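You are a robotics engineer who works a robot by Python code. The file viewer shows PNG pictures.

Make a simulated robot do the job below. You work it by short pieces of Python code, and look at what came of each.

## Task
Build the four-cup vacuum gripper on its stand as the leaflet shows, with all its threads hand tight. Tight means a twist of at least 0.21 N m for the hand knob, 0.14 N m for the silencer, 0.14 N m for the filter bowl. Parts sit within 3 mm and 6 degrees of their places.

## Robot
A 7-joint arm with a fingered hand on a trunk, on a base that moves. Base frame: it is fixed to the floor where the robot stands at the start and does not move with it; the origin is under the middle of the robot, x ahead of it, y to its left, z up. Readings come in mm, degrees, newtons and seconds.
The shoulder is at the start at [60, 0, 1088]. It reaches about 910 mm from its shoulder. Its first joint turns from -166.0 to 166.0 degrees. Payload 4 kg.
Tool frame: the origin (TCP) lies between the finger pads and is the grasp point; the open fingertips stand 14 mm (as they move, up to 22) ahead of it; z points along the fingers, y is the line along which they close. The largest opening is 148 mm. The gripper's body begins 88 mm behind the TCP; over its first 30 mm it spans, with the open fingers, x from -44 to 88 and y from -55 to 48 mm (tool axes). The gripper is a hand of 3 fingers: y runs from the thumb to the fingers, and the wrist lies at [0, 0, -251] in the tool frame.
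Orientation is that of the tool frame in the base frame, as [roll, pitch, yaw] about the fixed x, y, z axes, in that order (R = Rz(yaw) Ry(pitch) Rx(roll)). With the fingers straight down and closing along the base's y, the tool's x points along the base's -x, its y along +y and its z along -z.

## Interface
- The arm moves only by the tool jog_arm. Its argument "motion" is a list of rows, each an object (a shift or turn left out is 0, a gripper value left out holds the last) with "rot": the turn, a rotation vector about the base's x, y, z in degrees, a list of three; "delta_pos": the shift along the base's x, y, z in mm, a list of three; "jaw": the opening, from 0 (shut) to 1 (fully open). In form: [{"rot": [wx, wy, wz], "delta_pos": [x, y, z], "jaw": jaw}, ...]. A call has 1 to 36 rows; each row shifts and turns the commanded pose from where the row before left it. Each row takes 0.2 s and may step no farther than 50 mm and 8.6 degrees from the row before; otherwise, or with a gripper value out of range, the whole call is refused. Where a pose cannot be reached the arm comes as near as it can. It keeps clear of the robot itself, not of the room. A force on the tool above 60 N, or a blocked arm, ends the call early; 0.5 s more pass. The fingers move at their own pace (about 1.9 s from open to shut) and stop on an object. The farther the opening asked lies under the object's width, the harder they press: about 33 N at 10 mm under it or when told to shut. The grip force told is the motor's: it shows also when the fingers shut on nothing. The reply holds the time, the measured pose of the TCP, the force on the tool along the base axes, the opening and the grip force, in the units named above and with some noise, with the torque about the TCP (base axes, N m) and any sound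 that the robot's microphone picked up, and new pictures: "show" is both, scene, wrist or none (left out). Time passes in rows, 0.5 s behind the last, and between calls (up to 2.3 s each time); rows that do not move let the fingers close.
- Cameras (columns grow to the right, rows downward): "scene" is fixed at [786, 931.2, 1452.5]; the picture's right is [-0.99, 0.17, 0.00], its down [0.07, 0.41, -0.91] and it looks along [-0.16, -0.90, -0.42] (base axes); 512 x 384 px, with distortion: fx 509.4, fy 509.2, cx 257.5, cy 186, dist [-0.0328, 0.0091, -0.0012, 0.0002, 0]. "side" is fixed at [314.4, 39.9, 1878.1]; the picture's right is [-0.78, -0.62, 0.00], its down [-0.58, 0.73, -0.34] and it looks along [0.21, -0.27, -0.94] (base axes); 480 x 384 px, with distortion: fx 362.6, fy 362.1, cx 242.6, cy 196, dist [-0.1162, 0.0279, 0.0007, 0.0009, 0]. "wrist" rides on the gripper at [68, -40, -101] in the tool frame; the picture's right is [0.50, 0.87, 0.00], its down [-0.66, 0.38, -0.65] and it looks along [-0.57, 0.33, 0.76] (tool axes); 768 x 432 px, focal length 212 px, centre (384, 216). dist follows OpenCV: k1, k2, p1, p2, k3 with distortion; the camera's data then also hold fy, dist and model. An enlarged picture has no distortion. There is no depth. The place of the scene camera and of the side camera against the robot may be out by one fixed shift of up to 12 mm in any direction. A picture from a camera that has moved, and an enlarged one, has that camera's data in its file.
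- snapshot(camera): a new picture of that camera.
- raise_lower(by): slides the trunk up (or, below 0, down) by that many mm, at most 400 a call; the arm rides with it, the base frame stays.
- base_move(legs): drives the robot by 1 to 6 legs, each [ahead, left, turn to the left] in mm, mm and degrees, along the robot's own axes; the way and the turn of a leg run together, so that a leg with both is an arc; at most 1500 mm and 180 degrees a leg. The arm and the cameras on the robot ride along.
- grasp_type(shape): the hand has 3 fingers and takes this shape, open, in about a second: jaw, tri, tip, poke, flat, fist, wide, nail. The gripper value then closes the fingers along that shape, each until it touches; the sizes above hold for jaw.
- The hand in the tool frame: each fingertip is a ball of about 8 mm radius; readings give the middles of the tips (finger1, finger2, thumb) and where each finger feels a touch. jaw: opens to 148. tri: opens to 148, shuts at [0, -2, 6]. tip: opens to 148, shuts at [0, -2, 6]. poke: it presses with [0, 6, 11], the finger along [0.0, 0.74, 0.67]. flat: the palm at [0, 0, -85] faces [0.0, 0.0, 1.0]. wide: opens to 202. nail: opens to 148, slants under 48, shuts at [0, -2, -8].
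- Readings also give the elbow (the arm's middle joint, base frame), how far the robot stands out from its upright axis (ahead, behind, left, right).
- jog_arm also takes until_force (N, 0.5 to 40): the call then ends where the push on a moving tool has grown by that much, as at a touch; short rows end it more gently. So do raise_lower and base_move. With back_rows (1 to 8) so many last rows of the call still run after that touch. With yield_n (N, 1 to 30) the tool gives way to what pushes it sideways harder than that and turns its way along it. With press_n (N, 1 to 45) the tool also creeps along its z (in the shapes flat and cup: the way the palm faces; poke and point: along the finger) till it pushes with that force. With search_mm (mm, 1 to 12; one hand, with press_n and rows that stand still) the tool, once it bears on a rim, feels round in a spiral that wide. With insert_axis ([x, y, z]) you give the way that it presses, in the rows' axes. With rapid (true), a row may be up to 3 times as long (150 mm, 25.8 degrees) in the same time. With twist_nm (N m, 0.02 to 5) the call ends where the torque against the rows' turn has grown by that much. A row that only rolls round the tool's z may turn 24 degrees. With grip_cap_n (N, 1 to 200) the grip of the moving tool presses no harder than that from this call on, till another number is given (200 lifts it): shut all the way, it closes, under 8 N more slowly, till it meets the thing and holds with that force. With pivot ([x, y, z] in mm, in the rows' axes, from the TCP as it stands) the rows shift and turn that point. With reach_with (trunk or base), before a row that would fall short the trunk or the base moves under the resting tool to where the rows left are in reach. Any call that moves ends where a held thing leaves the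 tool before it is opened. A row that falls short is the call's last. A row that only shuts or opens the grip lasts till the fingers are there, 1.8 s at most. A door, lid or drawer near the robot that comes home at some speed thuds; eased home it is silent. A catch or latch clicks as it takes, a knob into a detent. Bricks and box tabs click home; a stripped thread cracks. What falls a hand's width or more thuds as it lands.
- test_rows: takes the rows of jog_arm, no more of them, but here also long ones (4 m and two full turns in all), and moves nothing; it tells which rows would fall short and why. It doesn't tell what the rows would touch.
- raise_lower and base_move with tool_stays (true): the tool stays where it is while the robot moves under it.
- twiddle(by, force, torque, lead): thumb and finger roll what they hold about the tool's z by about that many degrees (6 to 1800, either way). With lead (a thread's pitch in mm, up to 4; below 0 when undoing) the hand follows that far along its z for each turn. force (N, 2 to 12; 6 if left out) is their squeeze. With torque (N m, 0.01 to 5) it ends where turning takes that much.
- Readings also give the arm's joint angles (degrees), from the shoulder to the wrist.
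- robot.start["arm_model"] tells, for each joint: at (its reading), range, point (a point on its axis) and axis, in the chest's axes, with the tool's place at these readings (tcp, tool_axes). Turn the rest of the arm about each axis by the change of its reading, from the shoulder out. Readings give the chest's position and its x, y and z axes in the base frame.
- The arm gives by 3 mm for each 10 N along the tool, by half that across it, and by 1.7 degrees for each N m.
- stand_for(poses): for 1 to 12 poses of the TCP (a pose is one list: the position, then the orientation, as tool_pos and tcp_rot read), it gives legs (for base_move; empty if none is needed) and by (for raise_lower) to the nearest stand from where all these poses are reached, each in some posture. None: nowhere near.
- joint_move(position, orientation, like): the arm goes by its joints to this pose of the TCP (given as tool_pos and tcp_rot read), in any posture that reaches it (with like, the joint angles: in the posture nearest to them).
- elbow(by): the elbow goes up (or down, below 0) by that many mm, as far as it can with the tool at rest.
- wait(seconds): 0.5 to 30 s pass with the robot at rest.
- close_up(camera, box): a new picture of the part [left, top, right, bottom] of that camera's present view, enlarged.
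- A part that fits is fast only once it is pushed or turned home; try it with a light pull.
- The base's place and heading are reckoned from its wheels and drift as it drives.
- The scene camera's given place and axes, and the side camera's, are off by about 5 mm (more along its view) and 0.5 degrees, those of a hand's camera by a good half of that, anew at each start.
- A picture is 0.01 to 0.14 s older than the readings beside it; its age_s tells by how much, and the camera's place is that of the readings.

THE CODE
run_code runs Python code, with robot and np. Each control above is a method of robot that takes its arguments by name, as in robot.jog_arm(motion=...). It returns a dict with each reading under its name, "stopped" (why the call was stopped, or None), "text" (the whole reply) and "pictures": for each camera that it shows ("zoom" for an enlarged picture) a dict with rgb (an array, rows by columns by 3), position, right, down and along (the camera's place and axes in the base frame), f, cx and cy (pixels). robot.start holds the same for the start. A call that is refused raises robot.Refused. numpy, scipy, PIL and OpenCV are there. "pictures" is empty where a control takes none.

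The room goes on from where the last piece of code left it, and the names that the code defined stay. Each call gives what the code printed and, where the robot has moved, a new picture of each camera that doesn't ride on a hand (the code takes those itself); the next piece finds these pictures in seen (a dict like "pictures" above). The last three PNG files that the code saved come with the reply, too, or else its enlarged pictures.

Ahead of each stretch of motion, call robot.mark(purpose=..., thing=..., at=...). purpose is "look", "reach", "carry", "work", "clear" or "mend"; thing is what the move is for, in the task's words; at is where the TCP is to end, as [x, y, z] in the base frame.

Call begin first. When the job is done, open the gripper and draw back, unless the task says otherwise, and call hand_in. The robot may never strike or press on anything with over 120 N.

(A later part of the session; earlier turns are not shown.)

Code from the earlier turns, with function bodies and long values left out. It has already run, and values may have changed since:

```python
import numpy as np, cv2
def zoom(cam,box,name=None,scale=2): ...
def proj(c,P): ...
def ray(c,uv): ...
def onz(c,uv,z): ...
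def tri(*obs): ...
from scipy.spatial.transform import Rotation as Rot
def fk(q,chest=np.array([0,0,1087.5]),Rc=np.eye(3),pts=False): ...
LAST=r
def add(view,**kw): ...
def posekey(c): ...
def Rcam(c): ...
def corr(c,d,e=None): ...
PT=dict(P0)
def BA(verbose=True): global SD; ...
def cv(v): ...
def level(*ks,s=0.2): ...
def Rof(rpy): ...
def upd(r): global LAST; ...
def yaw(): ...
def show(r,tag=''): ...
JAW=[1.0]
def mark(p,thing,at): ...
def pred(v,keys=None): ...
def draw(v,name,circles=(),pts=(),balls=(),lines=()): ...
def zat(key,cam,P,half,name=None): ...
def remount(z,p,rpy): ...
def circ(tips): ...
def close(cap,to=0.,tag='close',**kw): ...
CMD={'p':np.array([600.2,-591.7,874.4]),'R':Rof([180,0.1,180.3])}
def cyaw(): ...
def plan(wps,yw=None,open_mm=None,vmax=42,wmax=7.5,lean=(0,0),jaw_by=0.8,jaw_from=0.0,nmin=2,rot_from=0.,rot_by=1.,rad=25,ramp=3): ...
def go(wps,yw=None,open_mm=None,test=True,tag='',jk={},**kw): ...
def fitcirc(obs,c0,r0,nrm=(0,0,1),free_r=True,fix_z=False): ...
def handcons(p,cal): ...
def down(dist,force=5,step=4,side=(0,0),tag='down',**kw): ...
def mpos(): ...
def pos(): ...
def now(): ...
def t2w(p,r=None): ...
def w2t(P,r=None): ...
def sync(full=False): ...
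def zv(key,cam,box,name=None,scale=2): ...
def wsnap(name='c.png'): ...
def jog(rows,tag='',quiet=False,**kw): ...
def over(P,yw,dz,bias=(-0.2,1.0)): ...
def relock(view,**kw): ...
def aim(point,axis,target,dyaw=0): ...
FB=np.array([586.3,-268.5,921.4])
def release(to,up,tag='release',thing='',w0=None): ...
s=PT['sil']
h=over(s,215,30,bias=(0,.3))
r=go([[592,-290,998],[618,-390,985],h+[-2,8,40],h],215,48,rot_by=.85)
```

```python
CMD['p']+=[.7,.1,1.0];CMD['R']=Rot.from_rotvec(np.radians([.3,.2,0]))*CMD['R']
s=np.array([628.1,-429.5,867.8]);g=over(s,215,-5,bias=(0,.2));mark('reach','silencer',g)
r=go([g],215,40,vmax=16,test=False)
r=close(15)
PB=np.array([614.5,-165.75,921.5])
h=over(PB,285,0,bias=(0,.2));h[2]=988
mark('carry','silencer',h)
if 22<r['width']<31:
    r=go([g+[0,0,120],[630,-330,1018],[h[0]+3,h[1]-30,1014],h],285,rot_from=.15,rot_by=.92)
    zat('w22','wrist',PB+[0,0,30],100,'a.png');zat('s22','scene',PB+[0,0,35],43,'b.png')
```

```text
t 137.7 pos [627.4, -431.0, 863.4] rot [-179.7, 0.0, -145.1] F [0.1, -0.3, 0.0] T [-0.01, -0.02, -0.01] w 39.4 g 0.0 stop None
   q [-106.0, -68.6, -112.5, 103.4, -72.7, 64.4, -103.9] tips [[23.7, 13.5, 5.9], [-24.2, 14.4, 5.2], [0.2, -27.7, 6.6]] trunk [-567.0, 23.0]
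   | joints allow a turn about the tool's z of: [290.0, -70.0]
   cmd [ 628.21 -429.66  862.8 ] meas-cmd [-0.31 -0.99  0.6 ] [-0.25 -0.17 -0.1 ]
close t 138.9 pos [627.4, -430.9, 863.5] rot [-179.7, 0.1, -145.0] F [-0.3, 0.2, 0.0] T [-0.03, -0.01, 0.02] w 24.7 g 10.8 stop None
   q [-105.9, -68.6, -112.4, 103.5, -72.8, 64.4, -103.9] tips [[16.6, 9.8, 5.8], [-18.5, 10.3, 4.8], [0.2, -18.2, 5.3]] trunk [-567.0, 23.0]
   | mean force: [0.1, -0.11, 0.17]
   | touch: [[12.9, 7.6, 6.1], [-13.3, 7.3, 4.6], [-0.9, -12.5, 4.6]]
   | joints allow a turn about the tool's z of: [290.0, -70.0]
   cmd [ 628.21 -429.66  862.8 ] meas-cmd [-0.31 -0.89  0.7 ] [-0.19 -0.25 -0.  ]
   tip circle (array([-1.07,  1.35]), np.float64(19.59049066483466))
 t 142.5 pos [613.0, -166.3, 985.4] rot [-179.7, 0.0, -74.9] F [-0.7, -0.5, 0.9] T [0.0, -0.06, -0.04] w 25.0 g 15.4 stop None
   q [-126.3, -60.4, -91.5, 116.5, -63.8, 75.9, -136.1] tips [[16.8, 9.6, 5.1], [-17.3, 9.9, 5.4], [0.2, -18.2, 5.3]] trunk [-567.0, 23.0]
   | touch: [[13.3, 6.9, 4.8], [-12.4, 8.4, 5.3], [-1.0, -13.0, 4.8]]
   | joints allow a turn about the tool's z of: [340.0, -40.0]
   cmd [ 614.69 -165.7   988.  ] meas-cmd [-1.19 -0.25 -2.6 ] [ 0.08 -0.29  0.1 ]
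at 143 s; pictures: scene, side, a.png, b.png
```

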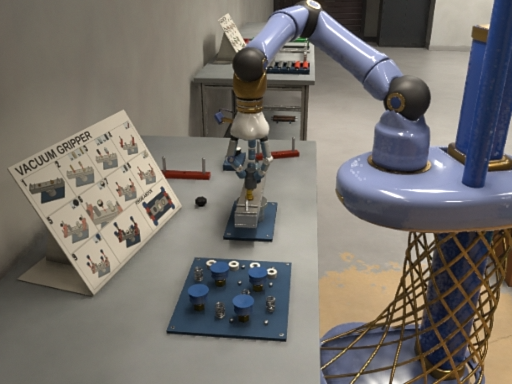

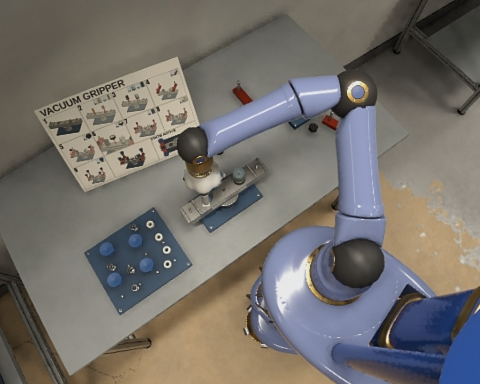

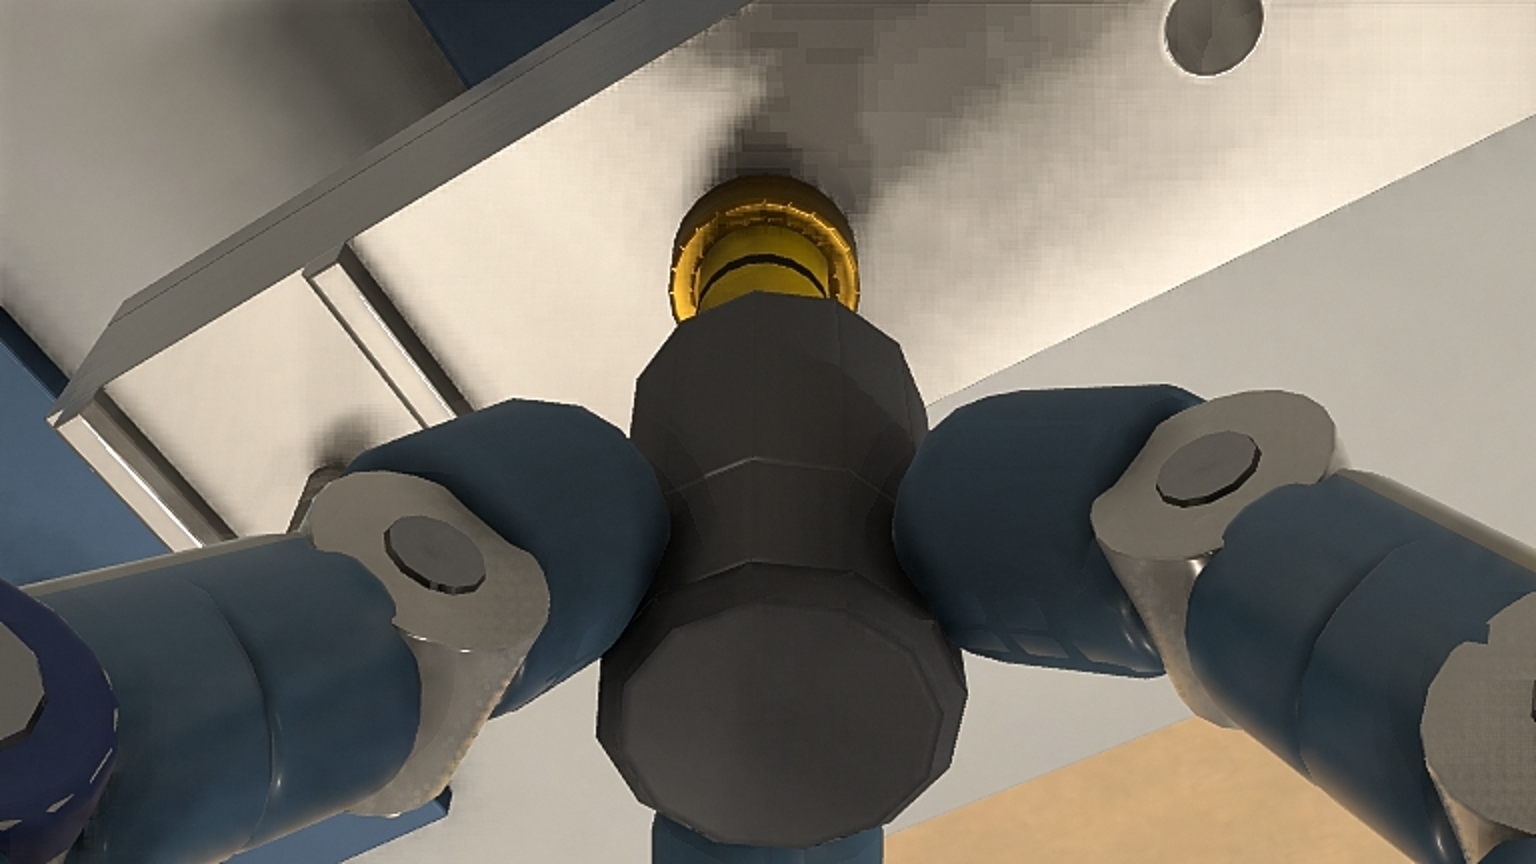

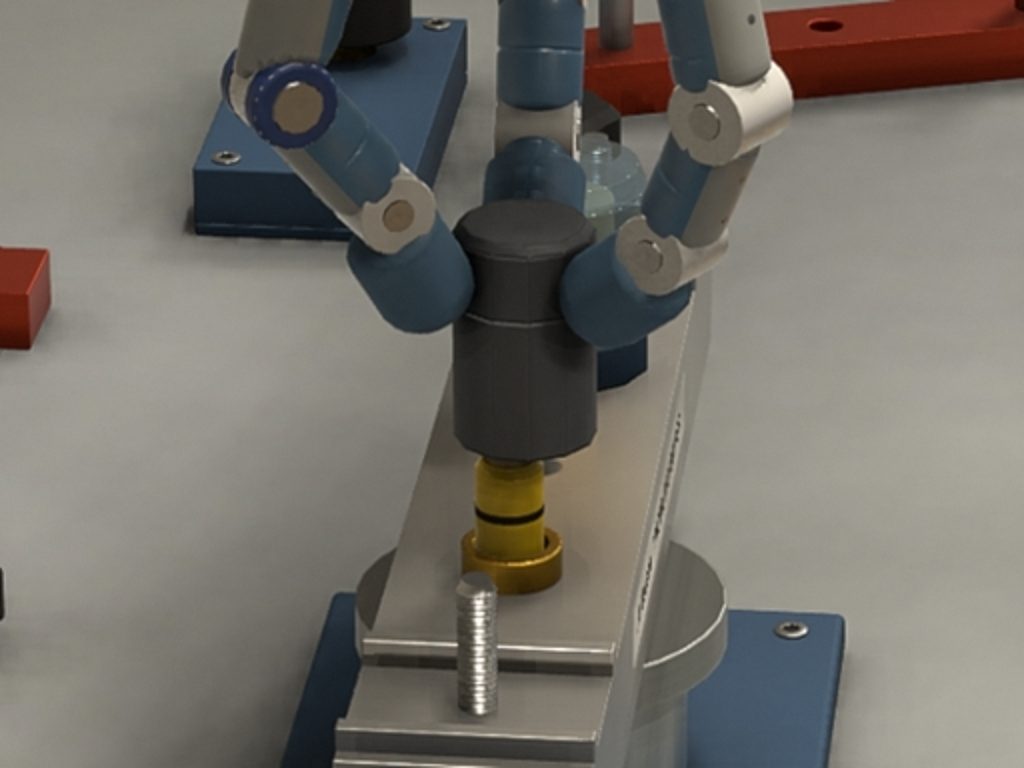

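```python
relock('w22',ghole=(1214,27))
cb,rb,e_=fitcirc({'w22':[(760,291),(837,298),(899,343),(686,320),(636,380)],'s22':[(454,433),(470,452),(528,462),(570,455),(597,432)]},[612,-166,947],14.5);print('bottom',cb,rb,e_)
ct,rt,e_=fitcirc({'w22':[(760,562),(854,572),(967,692),(950,770),(891,826),(807,849),(713,843),(637,801),(597,733)],'s22':[(452,232),(596,232),(528,262),(490,258)]},[612,-166,989],14.5);print('top',ct,rt,e_)
t_,rt2,e_=fitcirc({'w22':[(669,285),(861,285),(678,320),(857,310),(765,200)],'s22':[(461,543),(563,543)]},[614.5,-165.75,920.8],10.4,fix_z=True);print('boss',t_,rt2,e_)
draw('w22','a.png',circles=[(cb,rb),(ct,rt),(t_,rt2)]);draw('s22','b.png',circles=[(cb,rb),(ct,rt),(t_,rt2)])
print(pos())
```

```text
relock shift [ 0.42  0.29 -0.16] res [-0.04 -0.01]
bottom [ 612.26 -164.47  946.37] 14.653891779629284 0.19173508646248028
top [ 612.04 -164.05  989.99] 14.67176930375296 0.18872052784557236
boss [ 614.94 -164.96  920.8 ] 10.42814851161752 0.10485412870561366
[ 614.34 -165.77  987.22]
at 143 s; pictures: a.png, b.png
```

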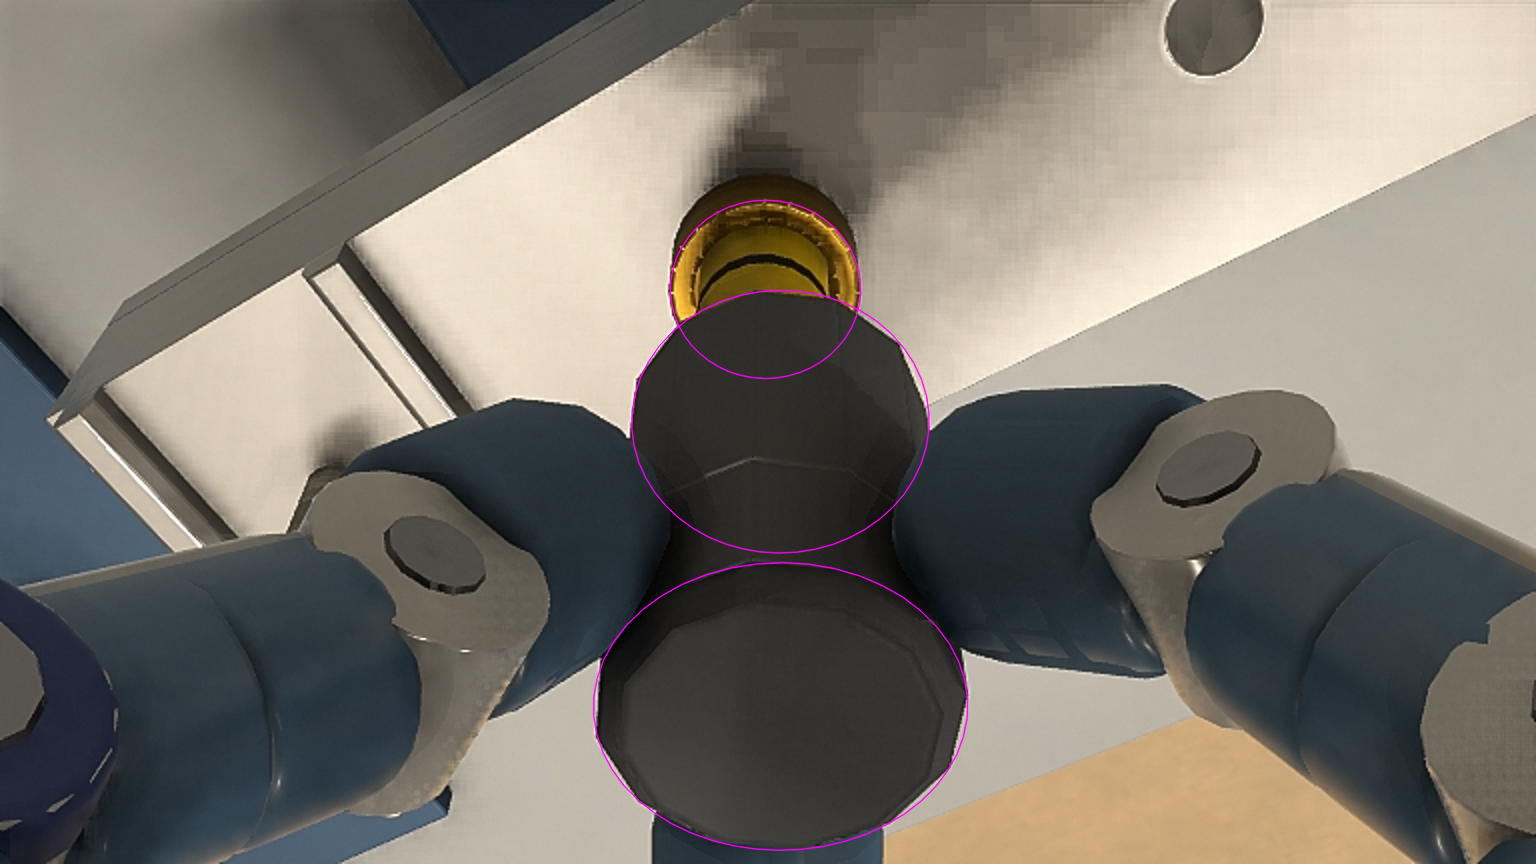

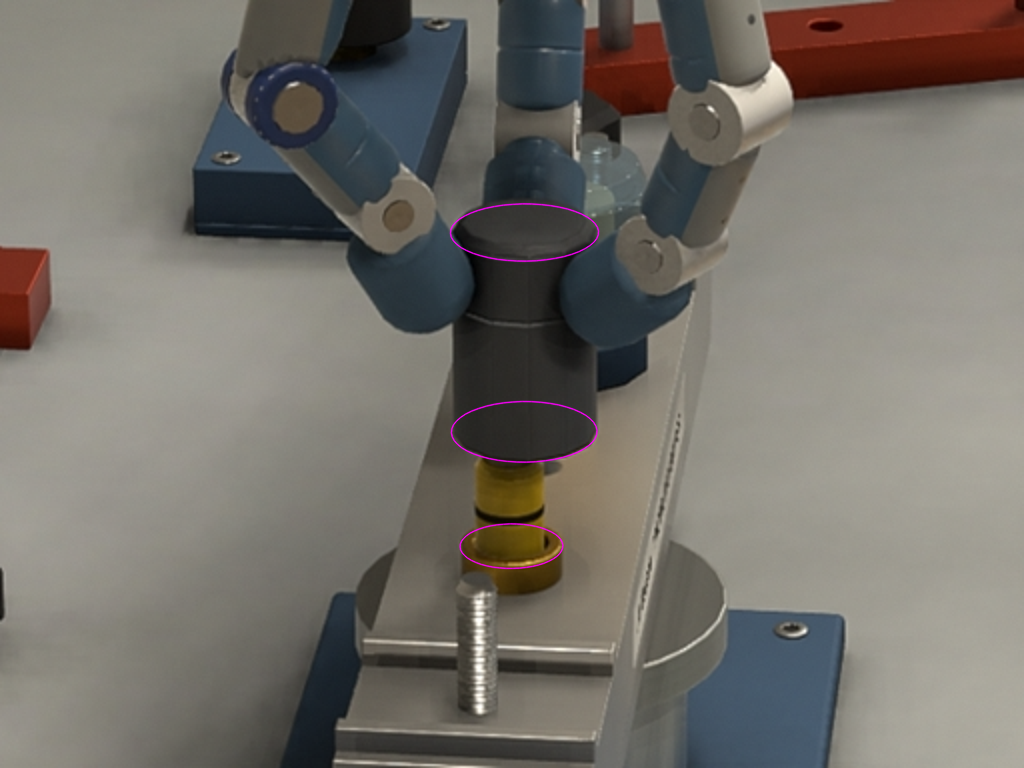

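```python
hb=cb[2]-CMD['p'][2]
d=np.array([2.6,-.65,0])
mark('carry','silencer',CMD['p']+d-[0,0,27])
rows=plan([CMD['p']+d-[0,0,3],CMD['p']+d-[0,0,21]],None,lean=None,vmax=5)+[{'delta_pos':[0,0,-1.5]}]*10
r=jog(rows,'lower',until_force=4)
print('bottom z',pos()[2]+hb)
zat('w23','wrist',PB+[0,0,20],100,'a.png');zat('s23','scene',PB+[0,0,20],43,'b.png')
```

```text
lower t 146.3 pos [614.9, -166.8, 957.6] rot [-179.6, 0.0, -75.0] F [-0.9, -0.4, 1.1] T [0.0, 0.0, -0.01] w 25.2 g 15.0 stop stopped in row 16: the force on the tool changed by as much as was asked; the commanded pose now lies on the row's line, as far along as the tool got
   q [-127.5, -62.2, -95.1, 117.3, -67.0, 73.3, -135.0] tips [[16.2, 10.3, 5.6], [-17.2, 10.5, 5.2], [0.2, -18.2, 5.3]] trunk [-568.0, 22.0]
   | touch: [[12.1, 7.4, 5.1], [-13.2, 7.4, 5.0], [-1.4, -13.2, 4.4]]
   | joints allow a turn about the tool's z of: [340.0, -40.0]
   | stopped in row 16: the force on the tool changed by as much as was asked; the commanded pose now lies on the row's line, as far along as the tool got
   cmd [ 617.29 -166.35  957.6 ] meas-cmd [-1.89 -0.1   0.  ] [ 0.1  -0.39 -0.  ]
bottom z 915.9658382924113
at 146 s; pictures: scene, side, a.png, b.png
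```

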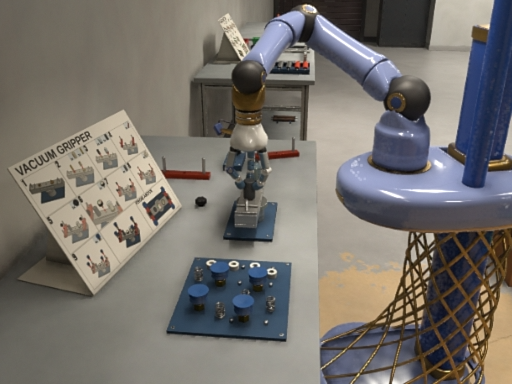

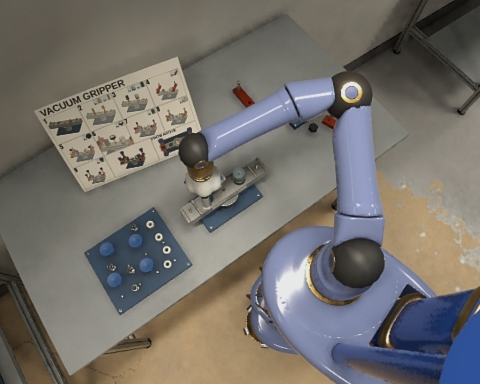

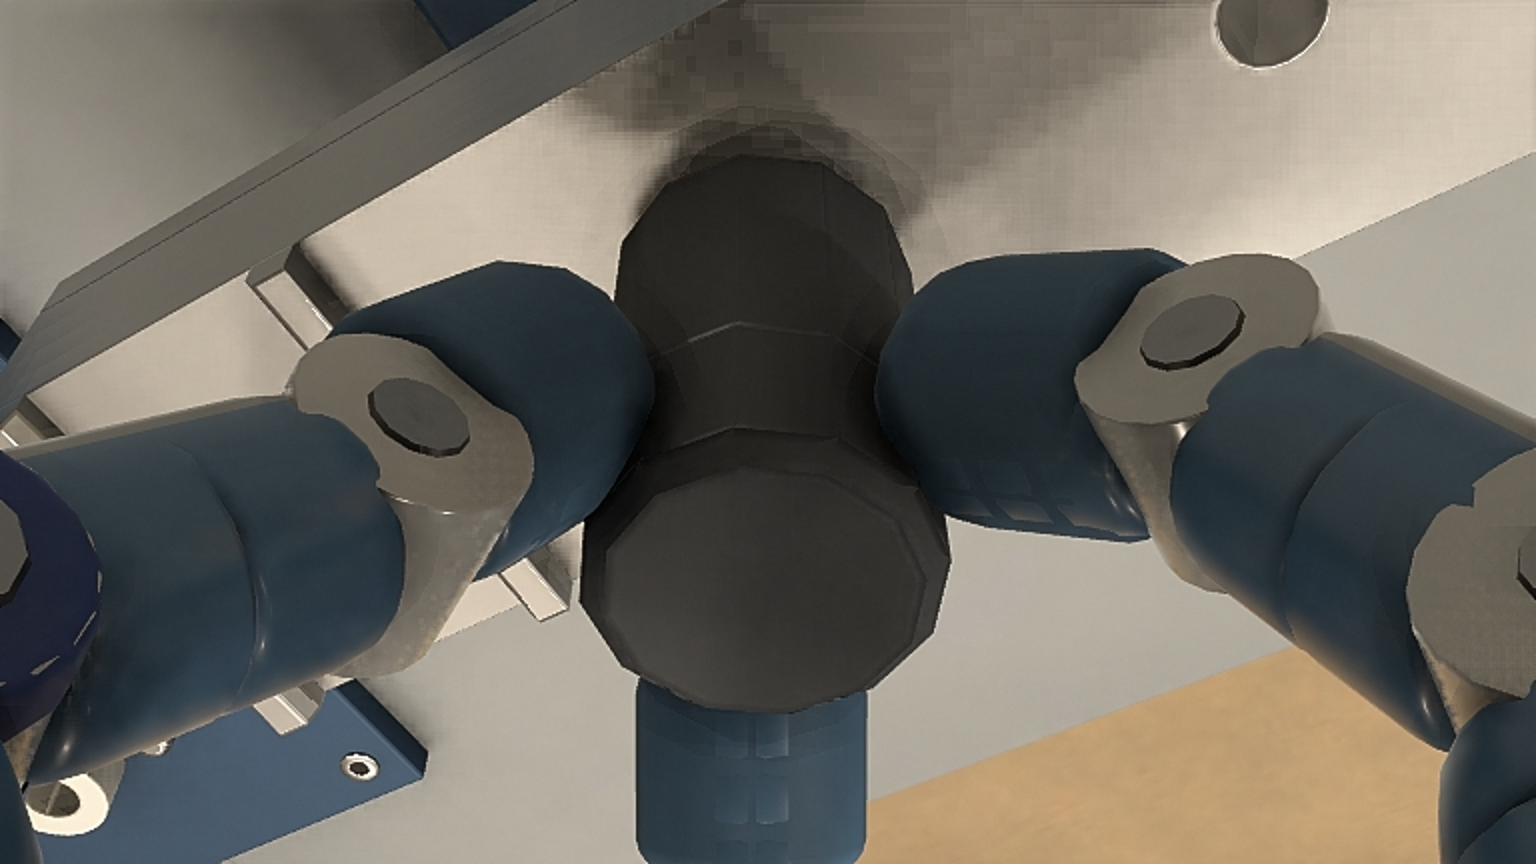

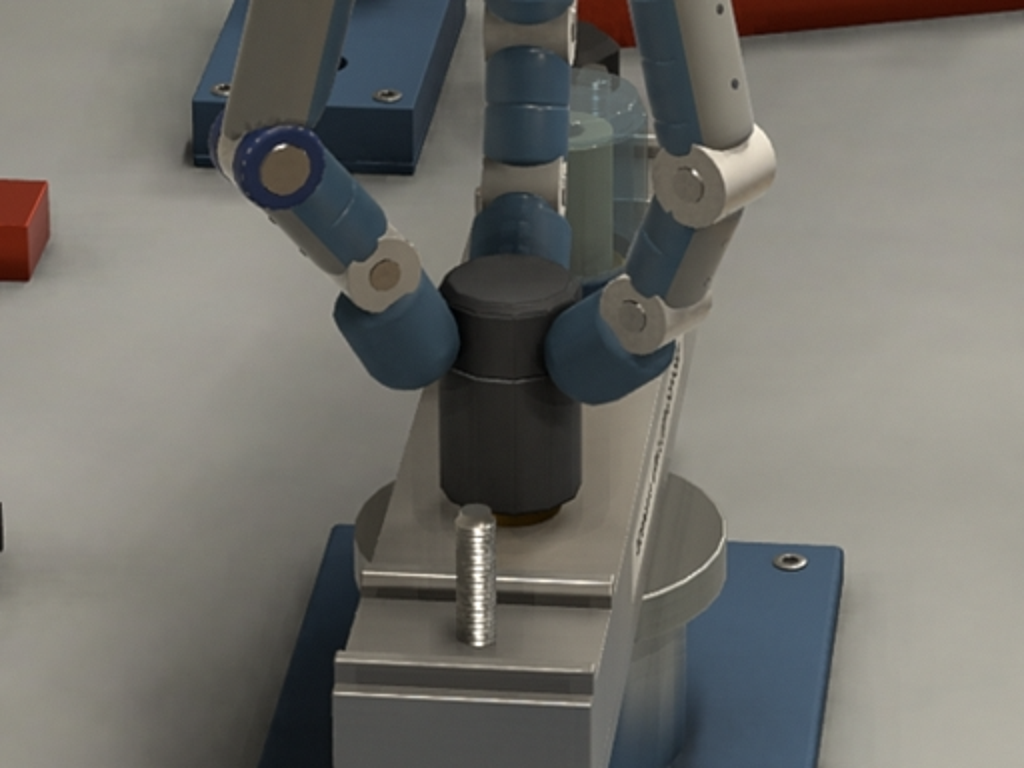

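```python
def turnrows(ang,speed,lead=0.,off=(-.4,1.0),ramp=2,jaw=None):
    """ang>0: clockwise from above, about the part's axis at off (tool frame)"""
    n=2
    while True:
        rp=min(ramp,n/2);t=np.arange(n)+.5;v=np.minimum(1,np.minimum(t,n-t)/rp) if ramp else np.ones(n);a=ang*v/v.sum()
        if np.abs(a).max()<=speed:break
        n+=1
    o=CMD['R'].apply([off[0],off[1],0]);o[2]=0;rows=[]
    for x in a:
        o2=Rot.from_rotvec([0,0,np.radians(-x)]).apply(o);d=o-o2;o=o2
        rows.append({'rot':[0,0,float(-x)],'delta_pos':[float(d[0]),float(d[1]),float(-lead*x/360)]})
    if jaw is not None: rows[0]['jaw']=float(jaw/148)
    return rows
CMD['R']=Rof(LAST['tcp_rot'])
rows=turnrows(300,22,1.5)
print(robot.test_rows(motion=rows)['text'])
mark('work','silencer',CMD['p']-[0,0,1.2])
try:
    r=jog(rows,'stroke1',twist_nm=0.15)
except robot.Refused as ex: print('refused',ex)
zat('w24','wrist',PB+[0,0,20],100,'a.png');zat('s24','scene',PB+[0,0,20],43,'b.png')
```

```text
every row is in reach
fingertips at the last pose, as now bent (base frame): [[628.0, -179.0, 952.0], [595.0, -170.0, 952.0], [620.0, -148.0, 952.0]]
stroke1 t 149.8 pos [614.6, -164.9, 957.7] rot [-179.6, 0.0, -14.9] F [-0.6, -0.2, 1.7] T [0.02, 0.03, 0.02] w 25.7 g 14.5 stop None
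   q [-141.0, -34.2, -124.3, 117.3, -38.0, 48.4, 143.4] tips [[17.3, 9.6, 5.4], [-17.2, 9.4, 5.4], [0.2, -18.2, 5.3]] trunk [-568.0, 22.0]
   | touch: [[12.9, 6.7, 5.5], [-12.8, 7.3, 5.3], [0.3, -13.1, 5.0]]
   | joints allow a turn about the tool's z of: [40.0, -340.0]
   cmd [ 616.87 -165.36  956.35] meas-cmd [-1.77  0.81  1.35] [-0.   0.   0.1]
at 150 s; pictures: scene, side, a.png, b.png
```

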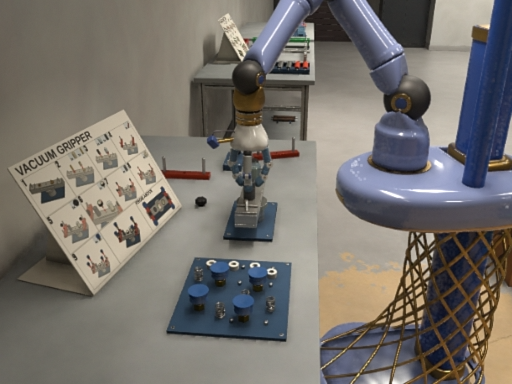

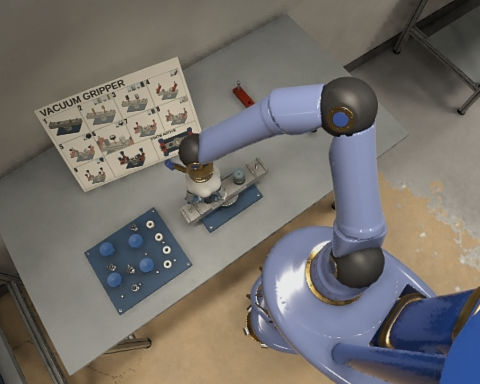

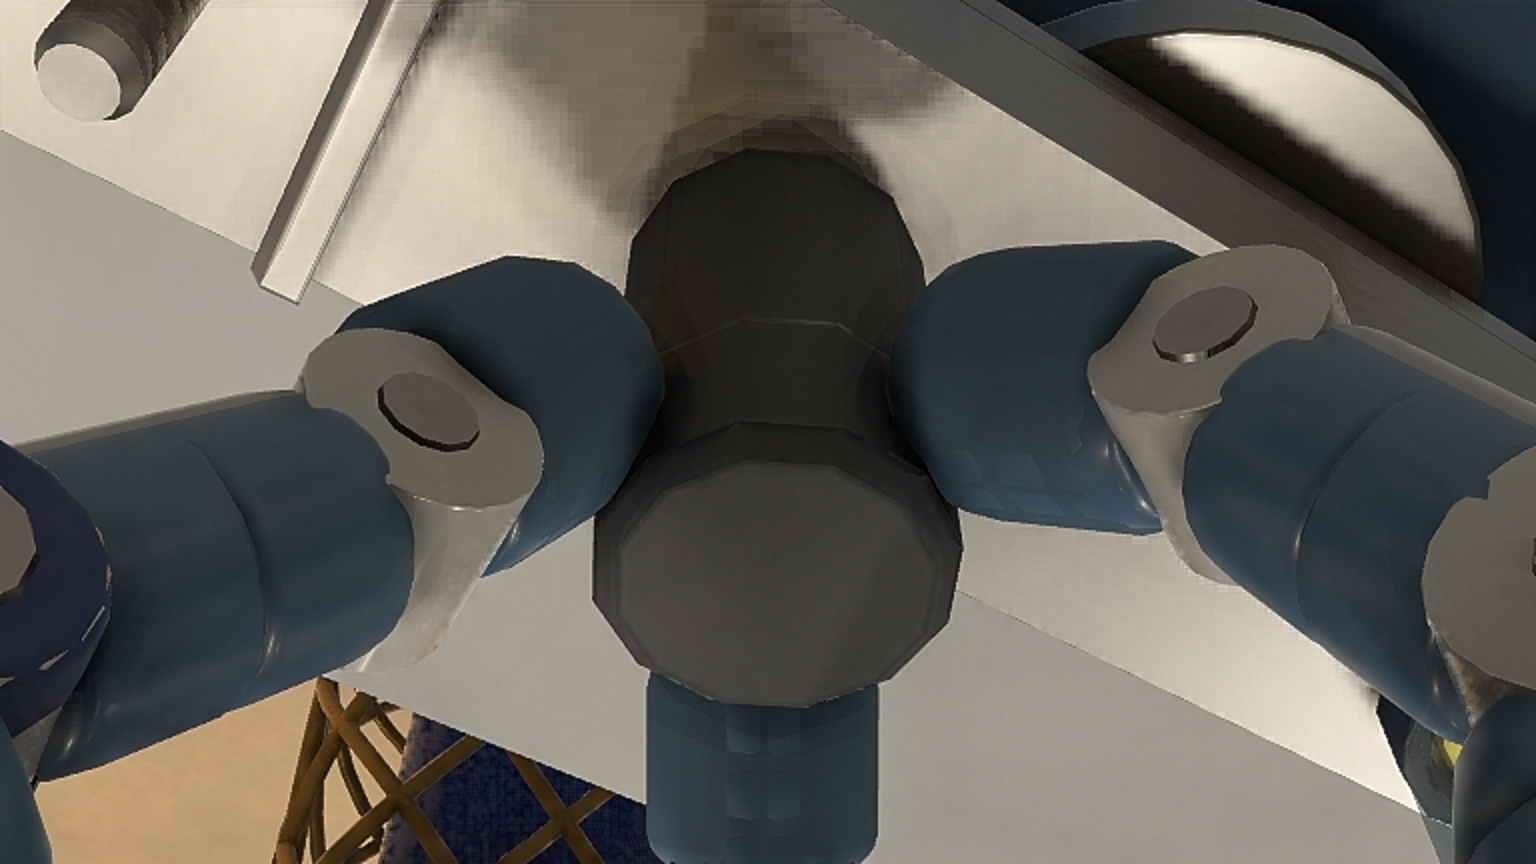

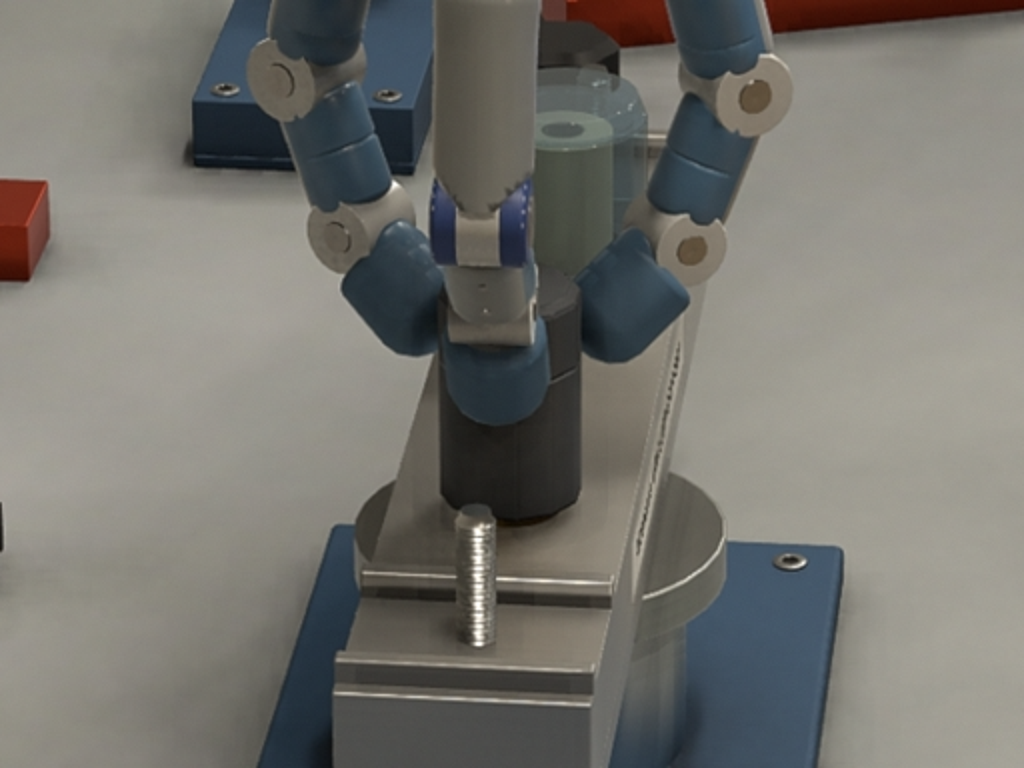

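```python
def regrip(back,open_to,cap,off=(-.4,1.0),speed=23.5):
    rows=[{'jaw':float(open_to/148)}]+turnrows(-back,speed,0,off,ramp=1)+[{'jaw':0.}]
    r=jog(rows,quiet=True,grip_cap_n=cap)
    print('regrip w',r['width'],'g',r['grasp_force'],'F',r['ft_force'],'circle',circ(r['fingertips']),r['stopped']);return r
mark('work','silencer',CMD['p']-[0,0,2.5])
for i in range(2):
    regrip(300,36,9)
    r=jog(turnrows(300,22,1.5),'stroke',twist_nm=0.13)
    if r['stopped']:break
zat('w25','wrist',PB+[0,0,20],100,'a.png');zat('s25','scene',PB+[0,0,20],43,'b.png')
```

```text
regrip w 22.7 g 8.8 F [-1.3, -0.8, 0.7] circle (array([-0.41,  0.85]), np.float64(19.752947920429623)) None
stroke t 159.5 pos [615.0, -165.2, 953.6] rot [-179.7, 0.3, -15.2] F [-0.6, -0.1, -0.3] T [0.0, 0.02, -0.01] w 23.5 g 8.8 stop None
   q [-140.4, -35.2, -123.4, 117.0, -38.9, 49.0, 144.3] tips [[15.8, 9.7, 5.6], [-17.7, 10.4, 5.8], [0.2, -19.7, 4.7]] trunk [-568.0, 22.0]
   | touch: [[12.2, 7.1, 5.7], [-12.9, 7.5, 5.7], [0.2, -12.3, 4.4]]
   | joints allow a turn about the tool's z of: [40.0, -340.0]
   cmd [ 616.87 -165.36  955.1 ] meas-cmd [-1.37  0.51 -1.5 ] [-0.02  0.32 -0.2 ]
regrip w 23.7 g 6.4 F [-0.2, 0.6, -0.5] circle (array([-1.17,  2.03]), np.float64(20.011568194010557)) None
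stroke t 168.5 pos [616.4, -165.4, 954.6] rot [-179.8, 0.2, -15.3] F [0.3, 2.9, 0.1] T [0.05, 0.0, 0.0] w 23.7 g 9.0 stop None
   q [-141.9, -34.1, -125.6, 117.0, -37.3, 48.1, 143.2] tips [[17.1, 10.2, 4.7], [-19.4, 10.4, 6.2], [-0.2, -18.9, 6.5]] trunk [-568.0, 22.0]
   | touch: [[12.0, 6.4, 5.1], [-14.2, 7.4, 6.3], [0.2, -13.3, 6.2]]
   | joints allow a turn about the tool's z of: [40.0, -340.0]
   cmd [ 616.87 -165.36  953.85] meas-cmd [0.03 0.31 0.75] [-0.14  0.25 -0.3 ]
at 169 s; pictures: scene, side, a.png, b.png
```

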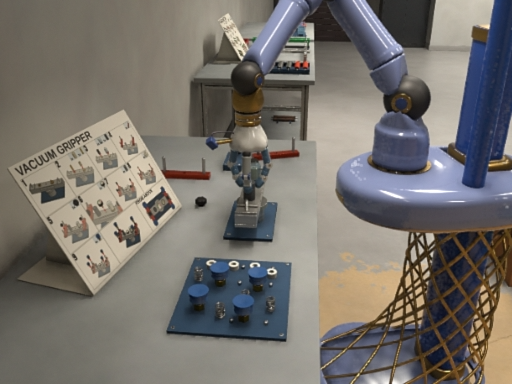

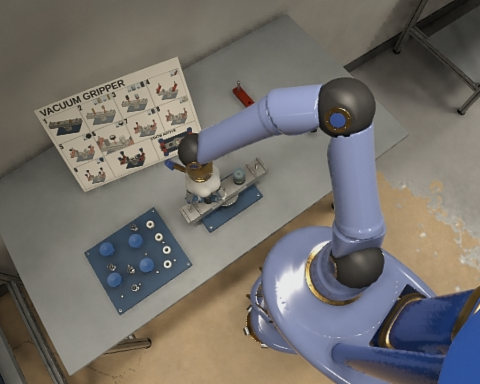

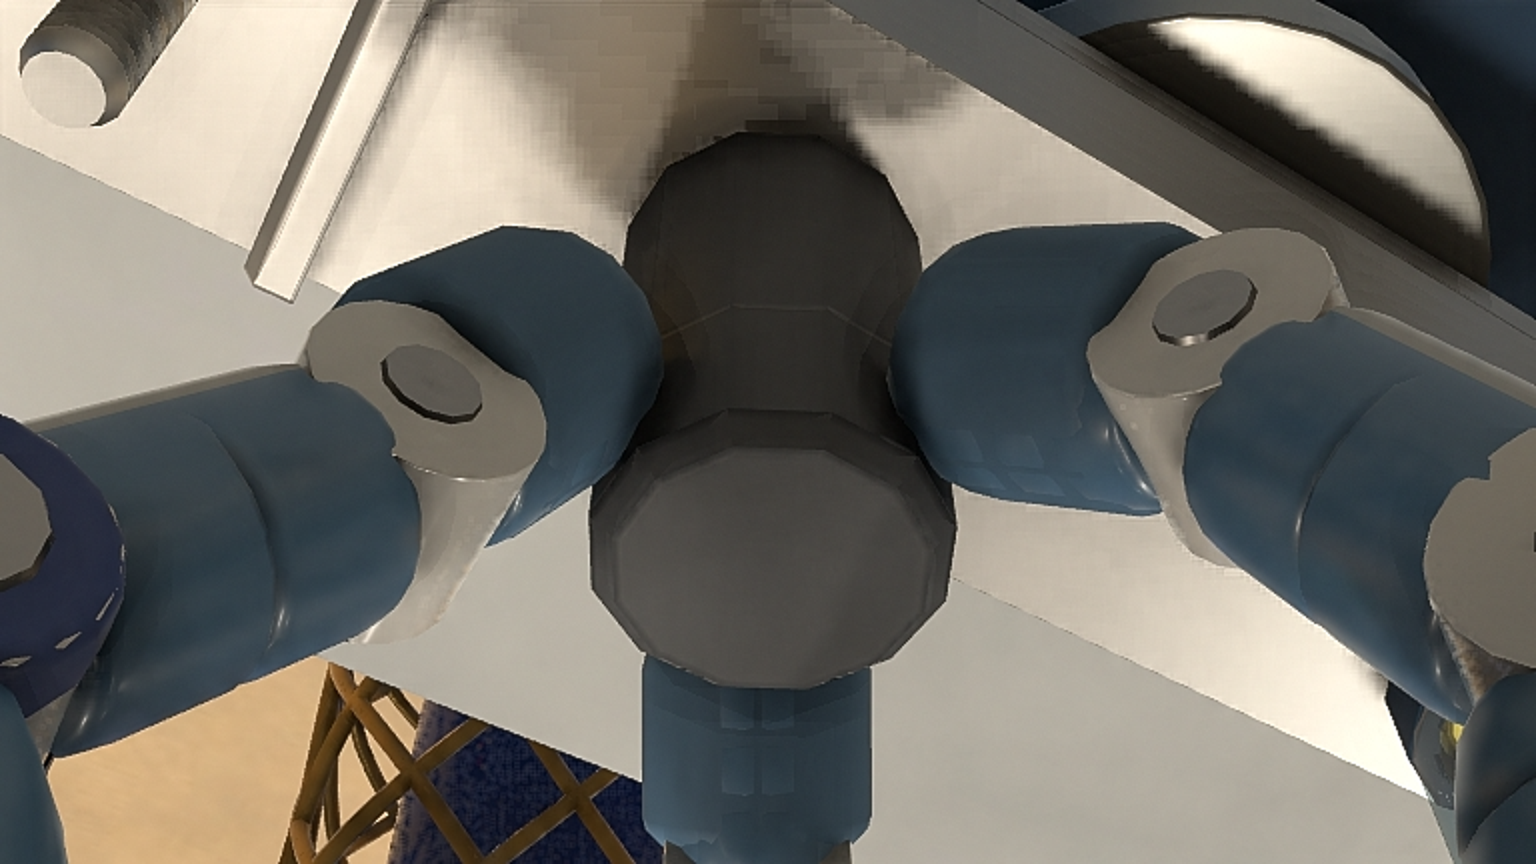

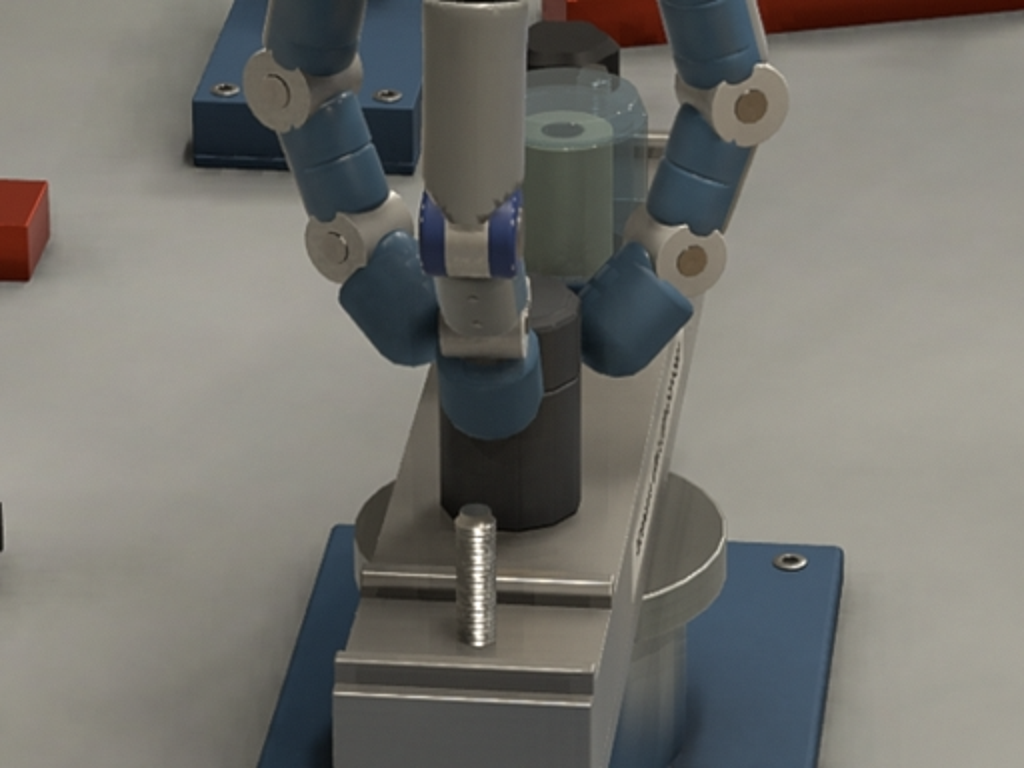

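```python
mark('work','silencer',CMD['p']-[0,0,1])
regrip(260,36,18)
y0=yaw()
rows=turnrows(120,16,1.5,ramp=1)+turnrows(140,5.2,1.5,ramp=0)
print(len(rows))
r=jog(rows,'tighten',twist_nm=0.17)
print('turned',(y0-yaw())%360)
zat('w26','wrist',PB+[0,0,20],100,'a.png');zat('s26','scene',PB+[0,0,20],43,'b.png')
```

```text
regrip w 25.4 g 13.0 F [0.9, 1.6, -0.2] circle (array([-0.74,  1.34]), np.float64(19.254554623417214)) None
36
tighten t 178.7 pos [613.0, -165.3, 953.9] rot [-179.8, -0.2, 65.8] F [-0.8, 0.7, 0.5] T [0.03, -0.02, 0.18] w 24.7 g 18.5 stop stopped in row 21: the torque grew by the amount asked; the commanded pose is now the measured one
   q [-134.6, -41.5, -114.2, 117.7, -48.1, 53.9, 71.0] tips [[18.0, 9.3, 4.3], [-17.1, 10.0, 5.2], [-0.1, -17.9, 5.5]] trunk [-568.0, 22.0]
   | touch: [[12.5, 7.0, 5.0], [-13.5, 8.3, 4.6], [1.4, -13.0, 5.0]]
   | joints allow a turn about the tool's z of: [120.0, -260.0]
   | stopped in row 21: the torque grew by the amount asked; the commanded pose is now the measured one
   cmd [ 613.37 -165.55  953.9 ] meas-cmd [0.13 0.6  0.  ] [0. 0. 0.]
turned 179.2
at 179 s; pictures: scene, side, a.png, b.png
```

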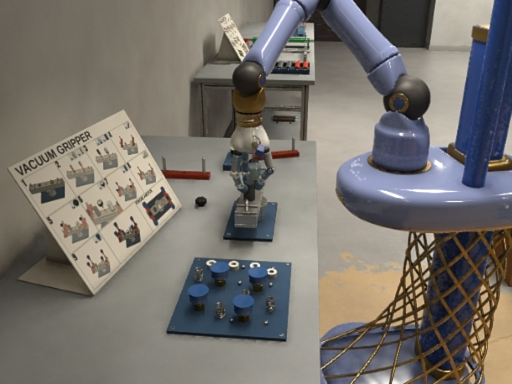

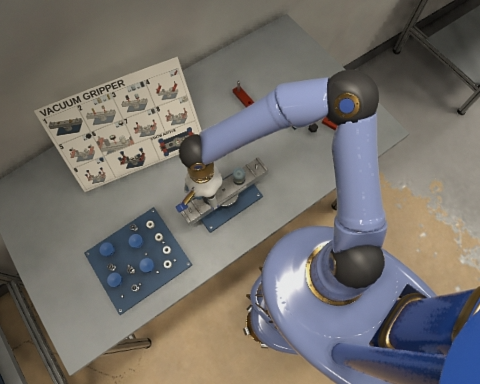

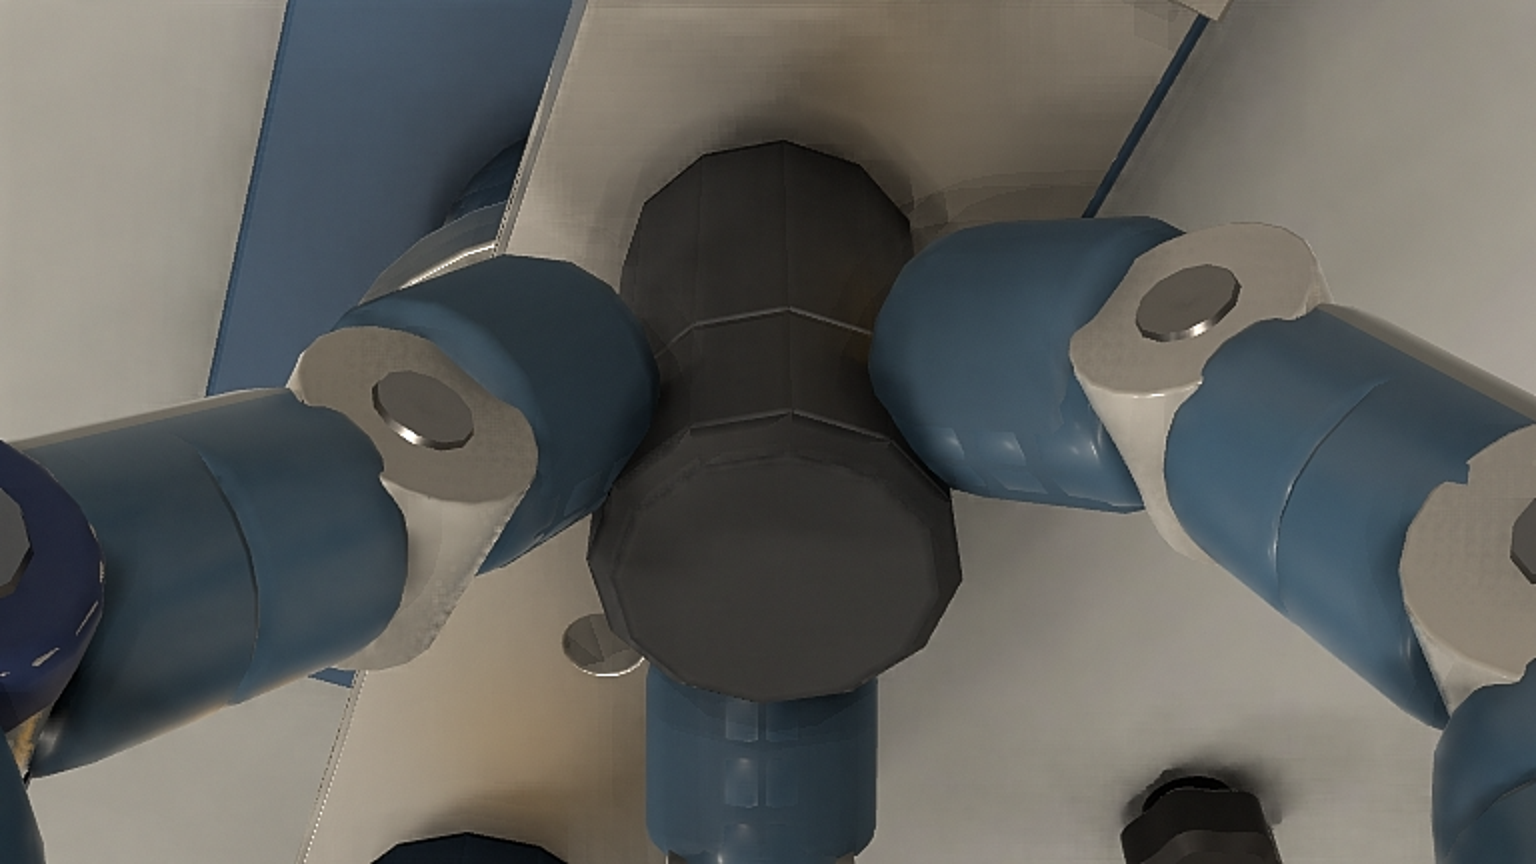

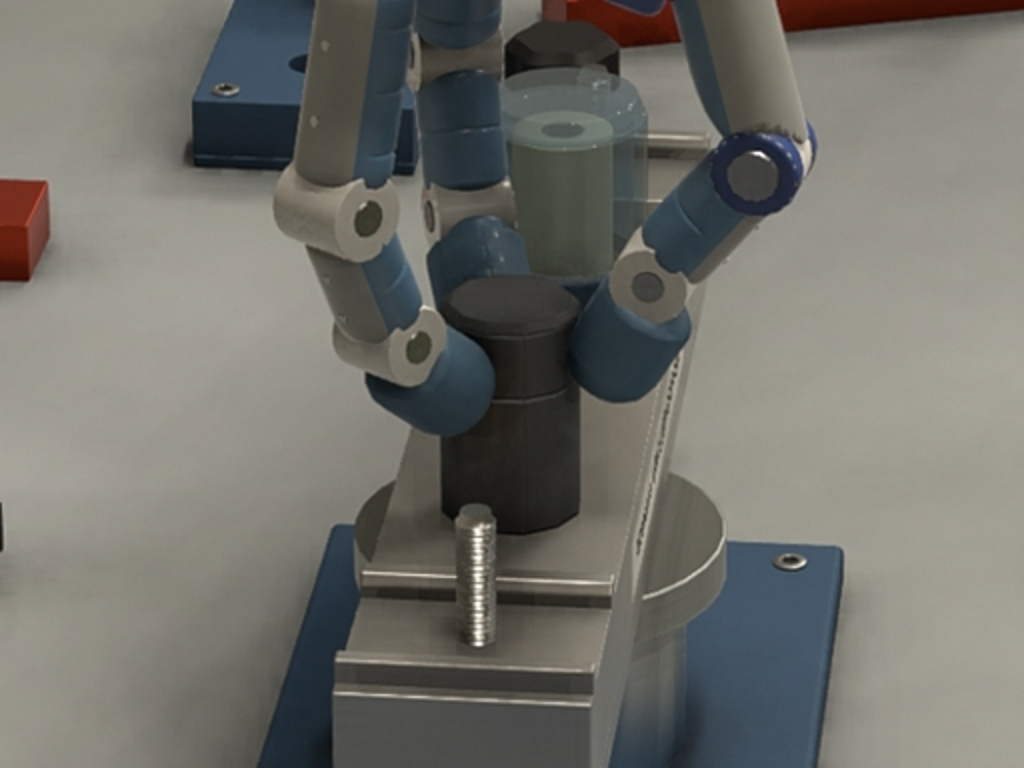

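```python
sync(True);y0=yaw()
mark('work','silencer',CMD['p'])
r=jog(turnrows(6,1.5,1.5,ramp=0),'snug',twist_nm=0.06)
print('turned',(y0-yaw()))
zv('d_bar1b','side',[205,75,285,139],'a.png')
```

```text
snug t 180.0 pos [613.1, -165.1, 953.8] rot [-179.7, -0.1, 62.5] F [-0.3, -0.1, 0.7] T [0.01, -0.03, 0.23] w 24.7 g 17.8 stop stopped in row 4: the torque grew by the amount asked; the commanded pose is now the measured one
   q [-135.1, -41.2, -114.8, 117.4, -47.4, 53.8, 73.6] tips [[16.7, 8.4, 4.9], [-17.1, 10.0, 5.2], [-0.1, -17.9, 5.5]] trunk [-568.0, 22.0]
   | touch: [[13.3, 7.7, 5.4], [-12.9, 8.1, 4.6], [0.7, -13.1, 4.9]]
   | joints allow a turn about the tool's z of: [120.0, -260.0]
   | stopped in row 4: the torque grew by the amount asked; the commanded pose is now the measured one
   cmd [ 613.59 -164.88  953.8 ] meas-cmd [0.01 0.13 0.  ] [0. 0. 0.]
turned 3.299999999999997
at 180 s; pictures: scene, side, a.png
```

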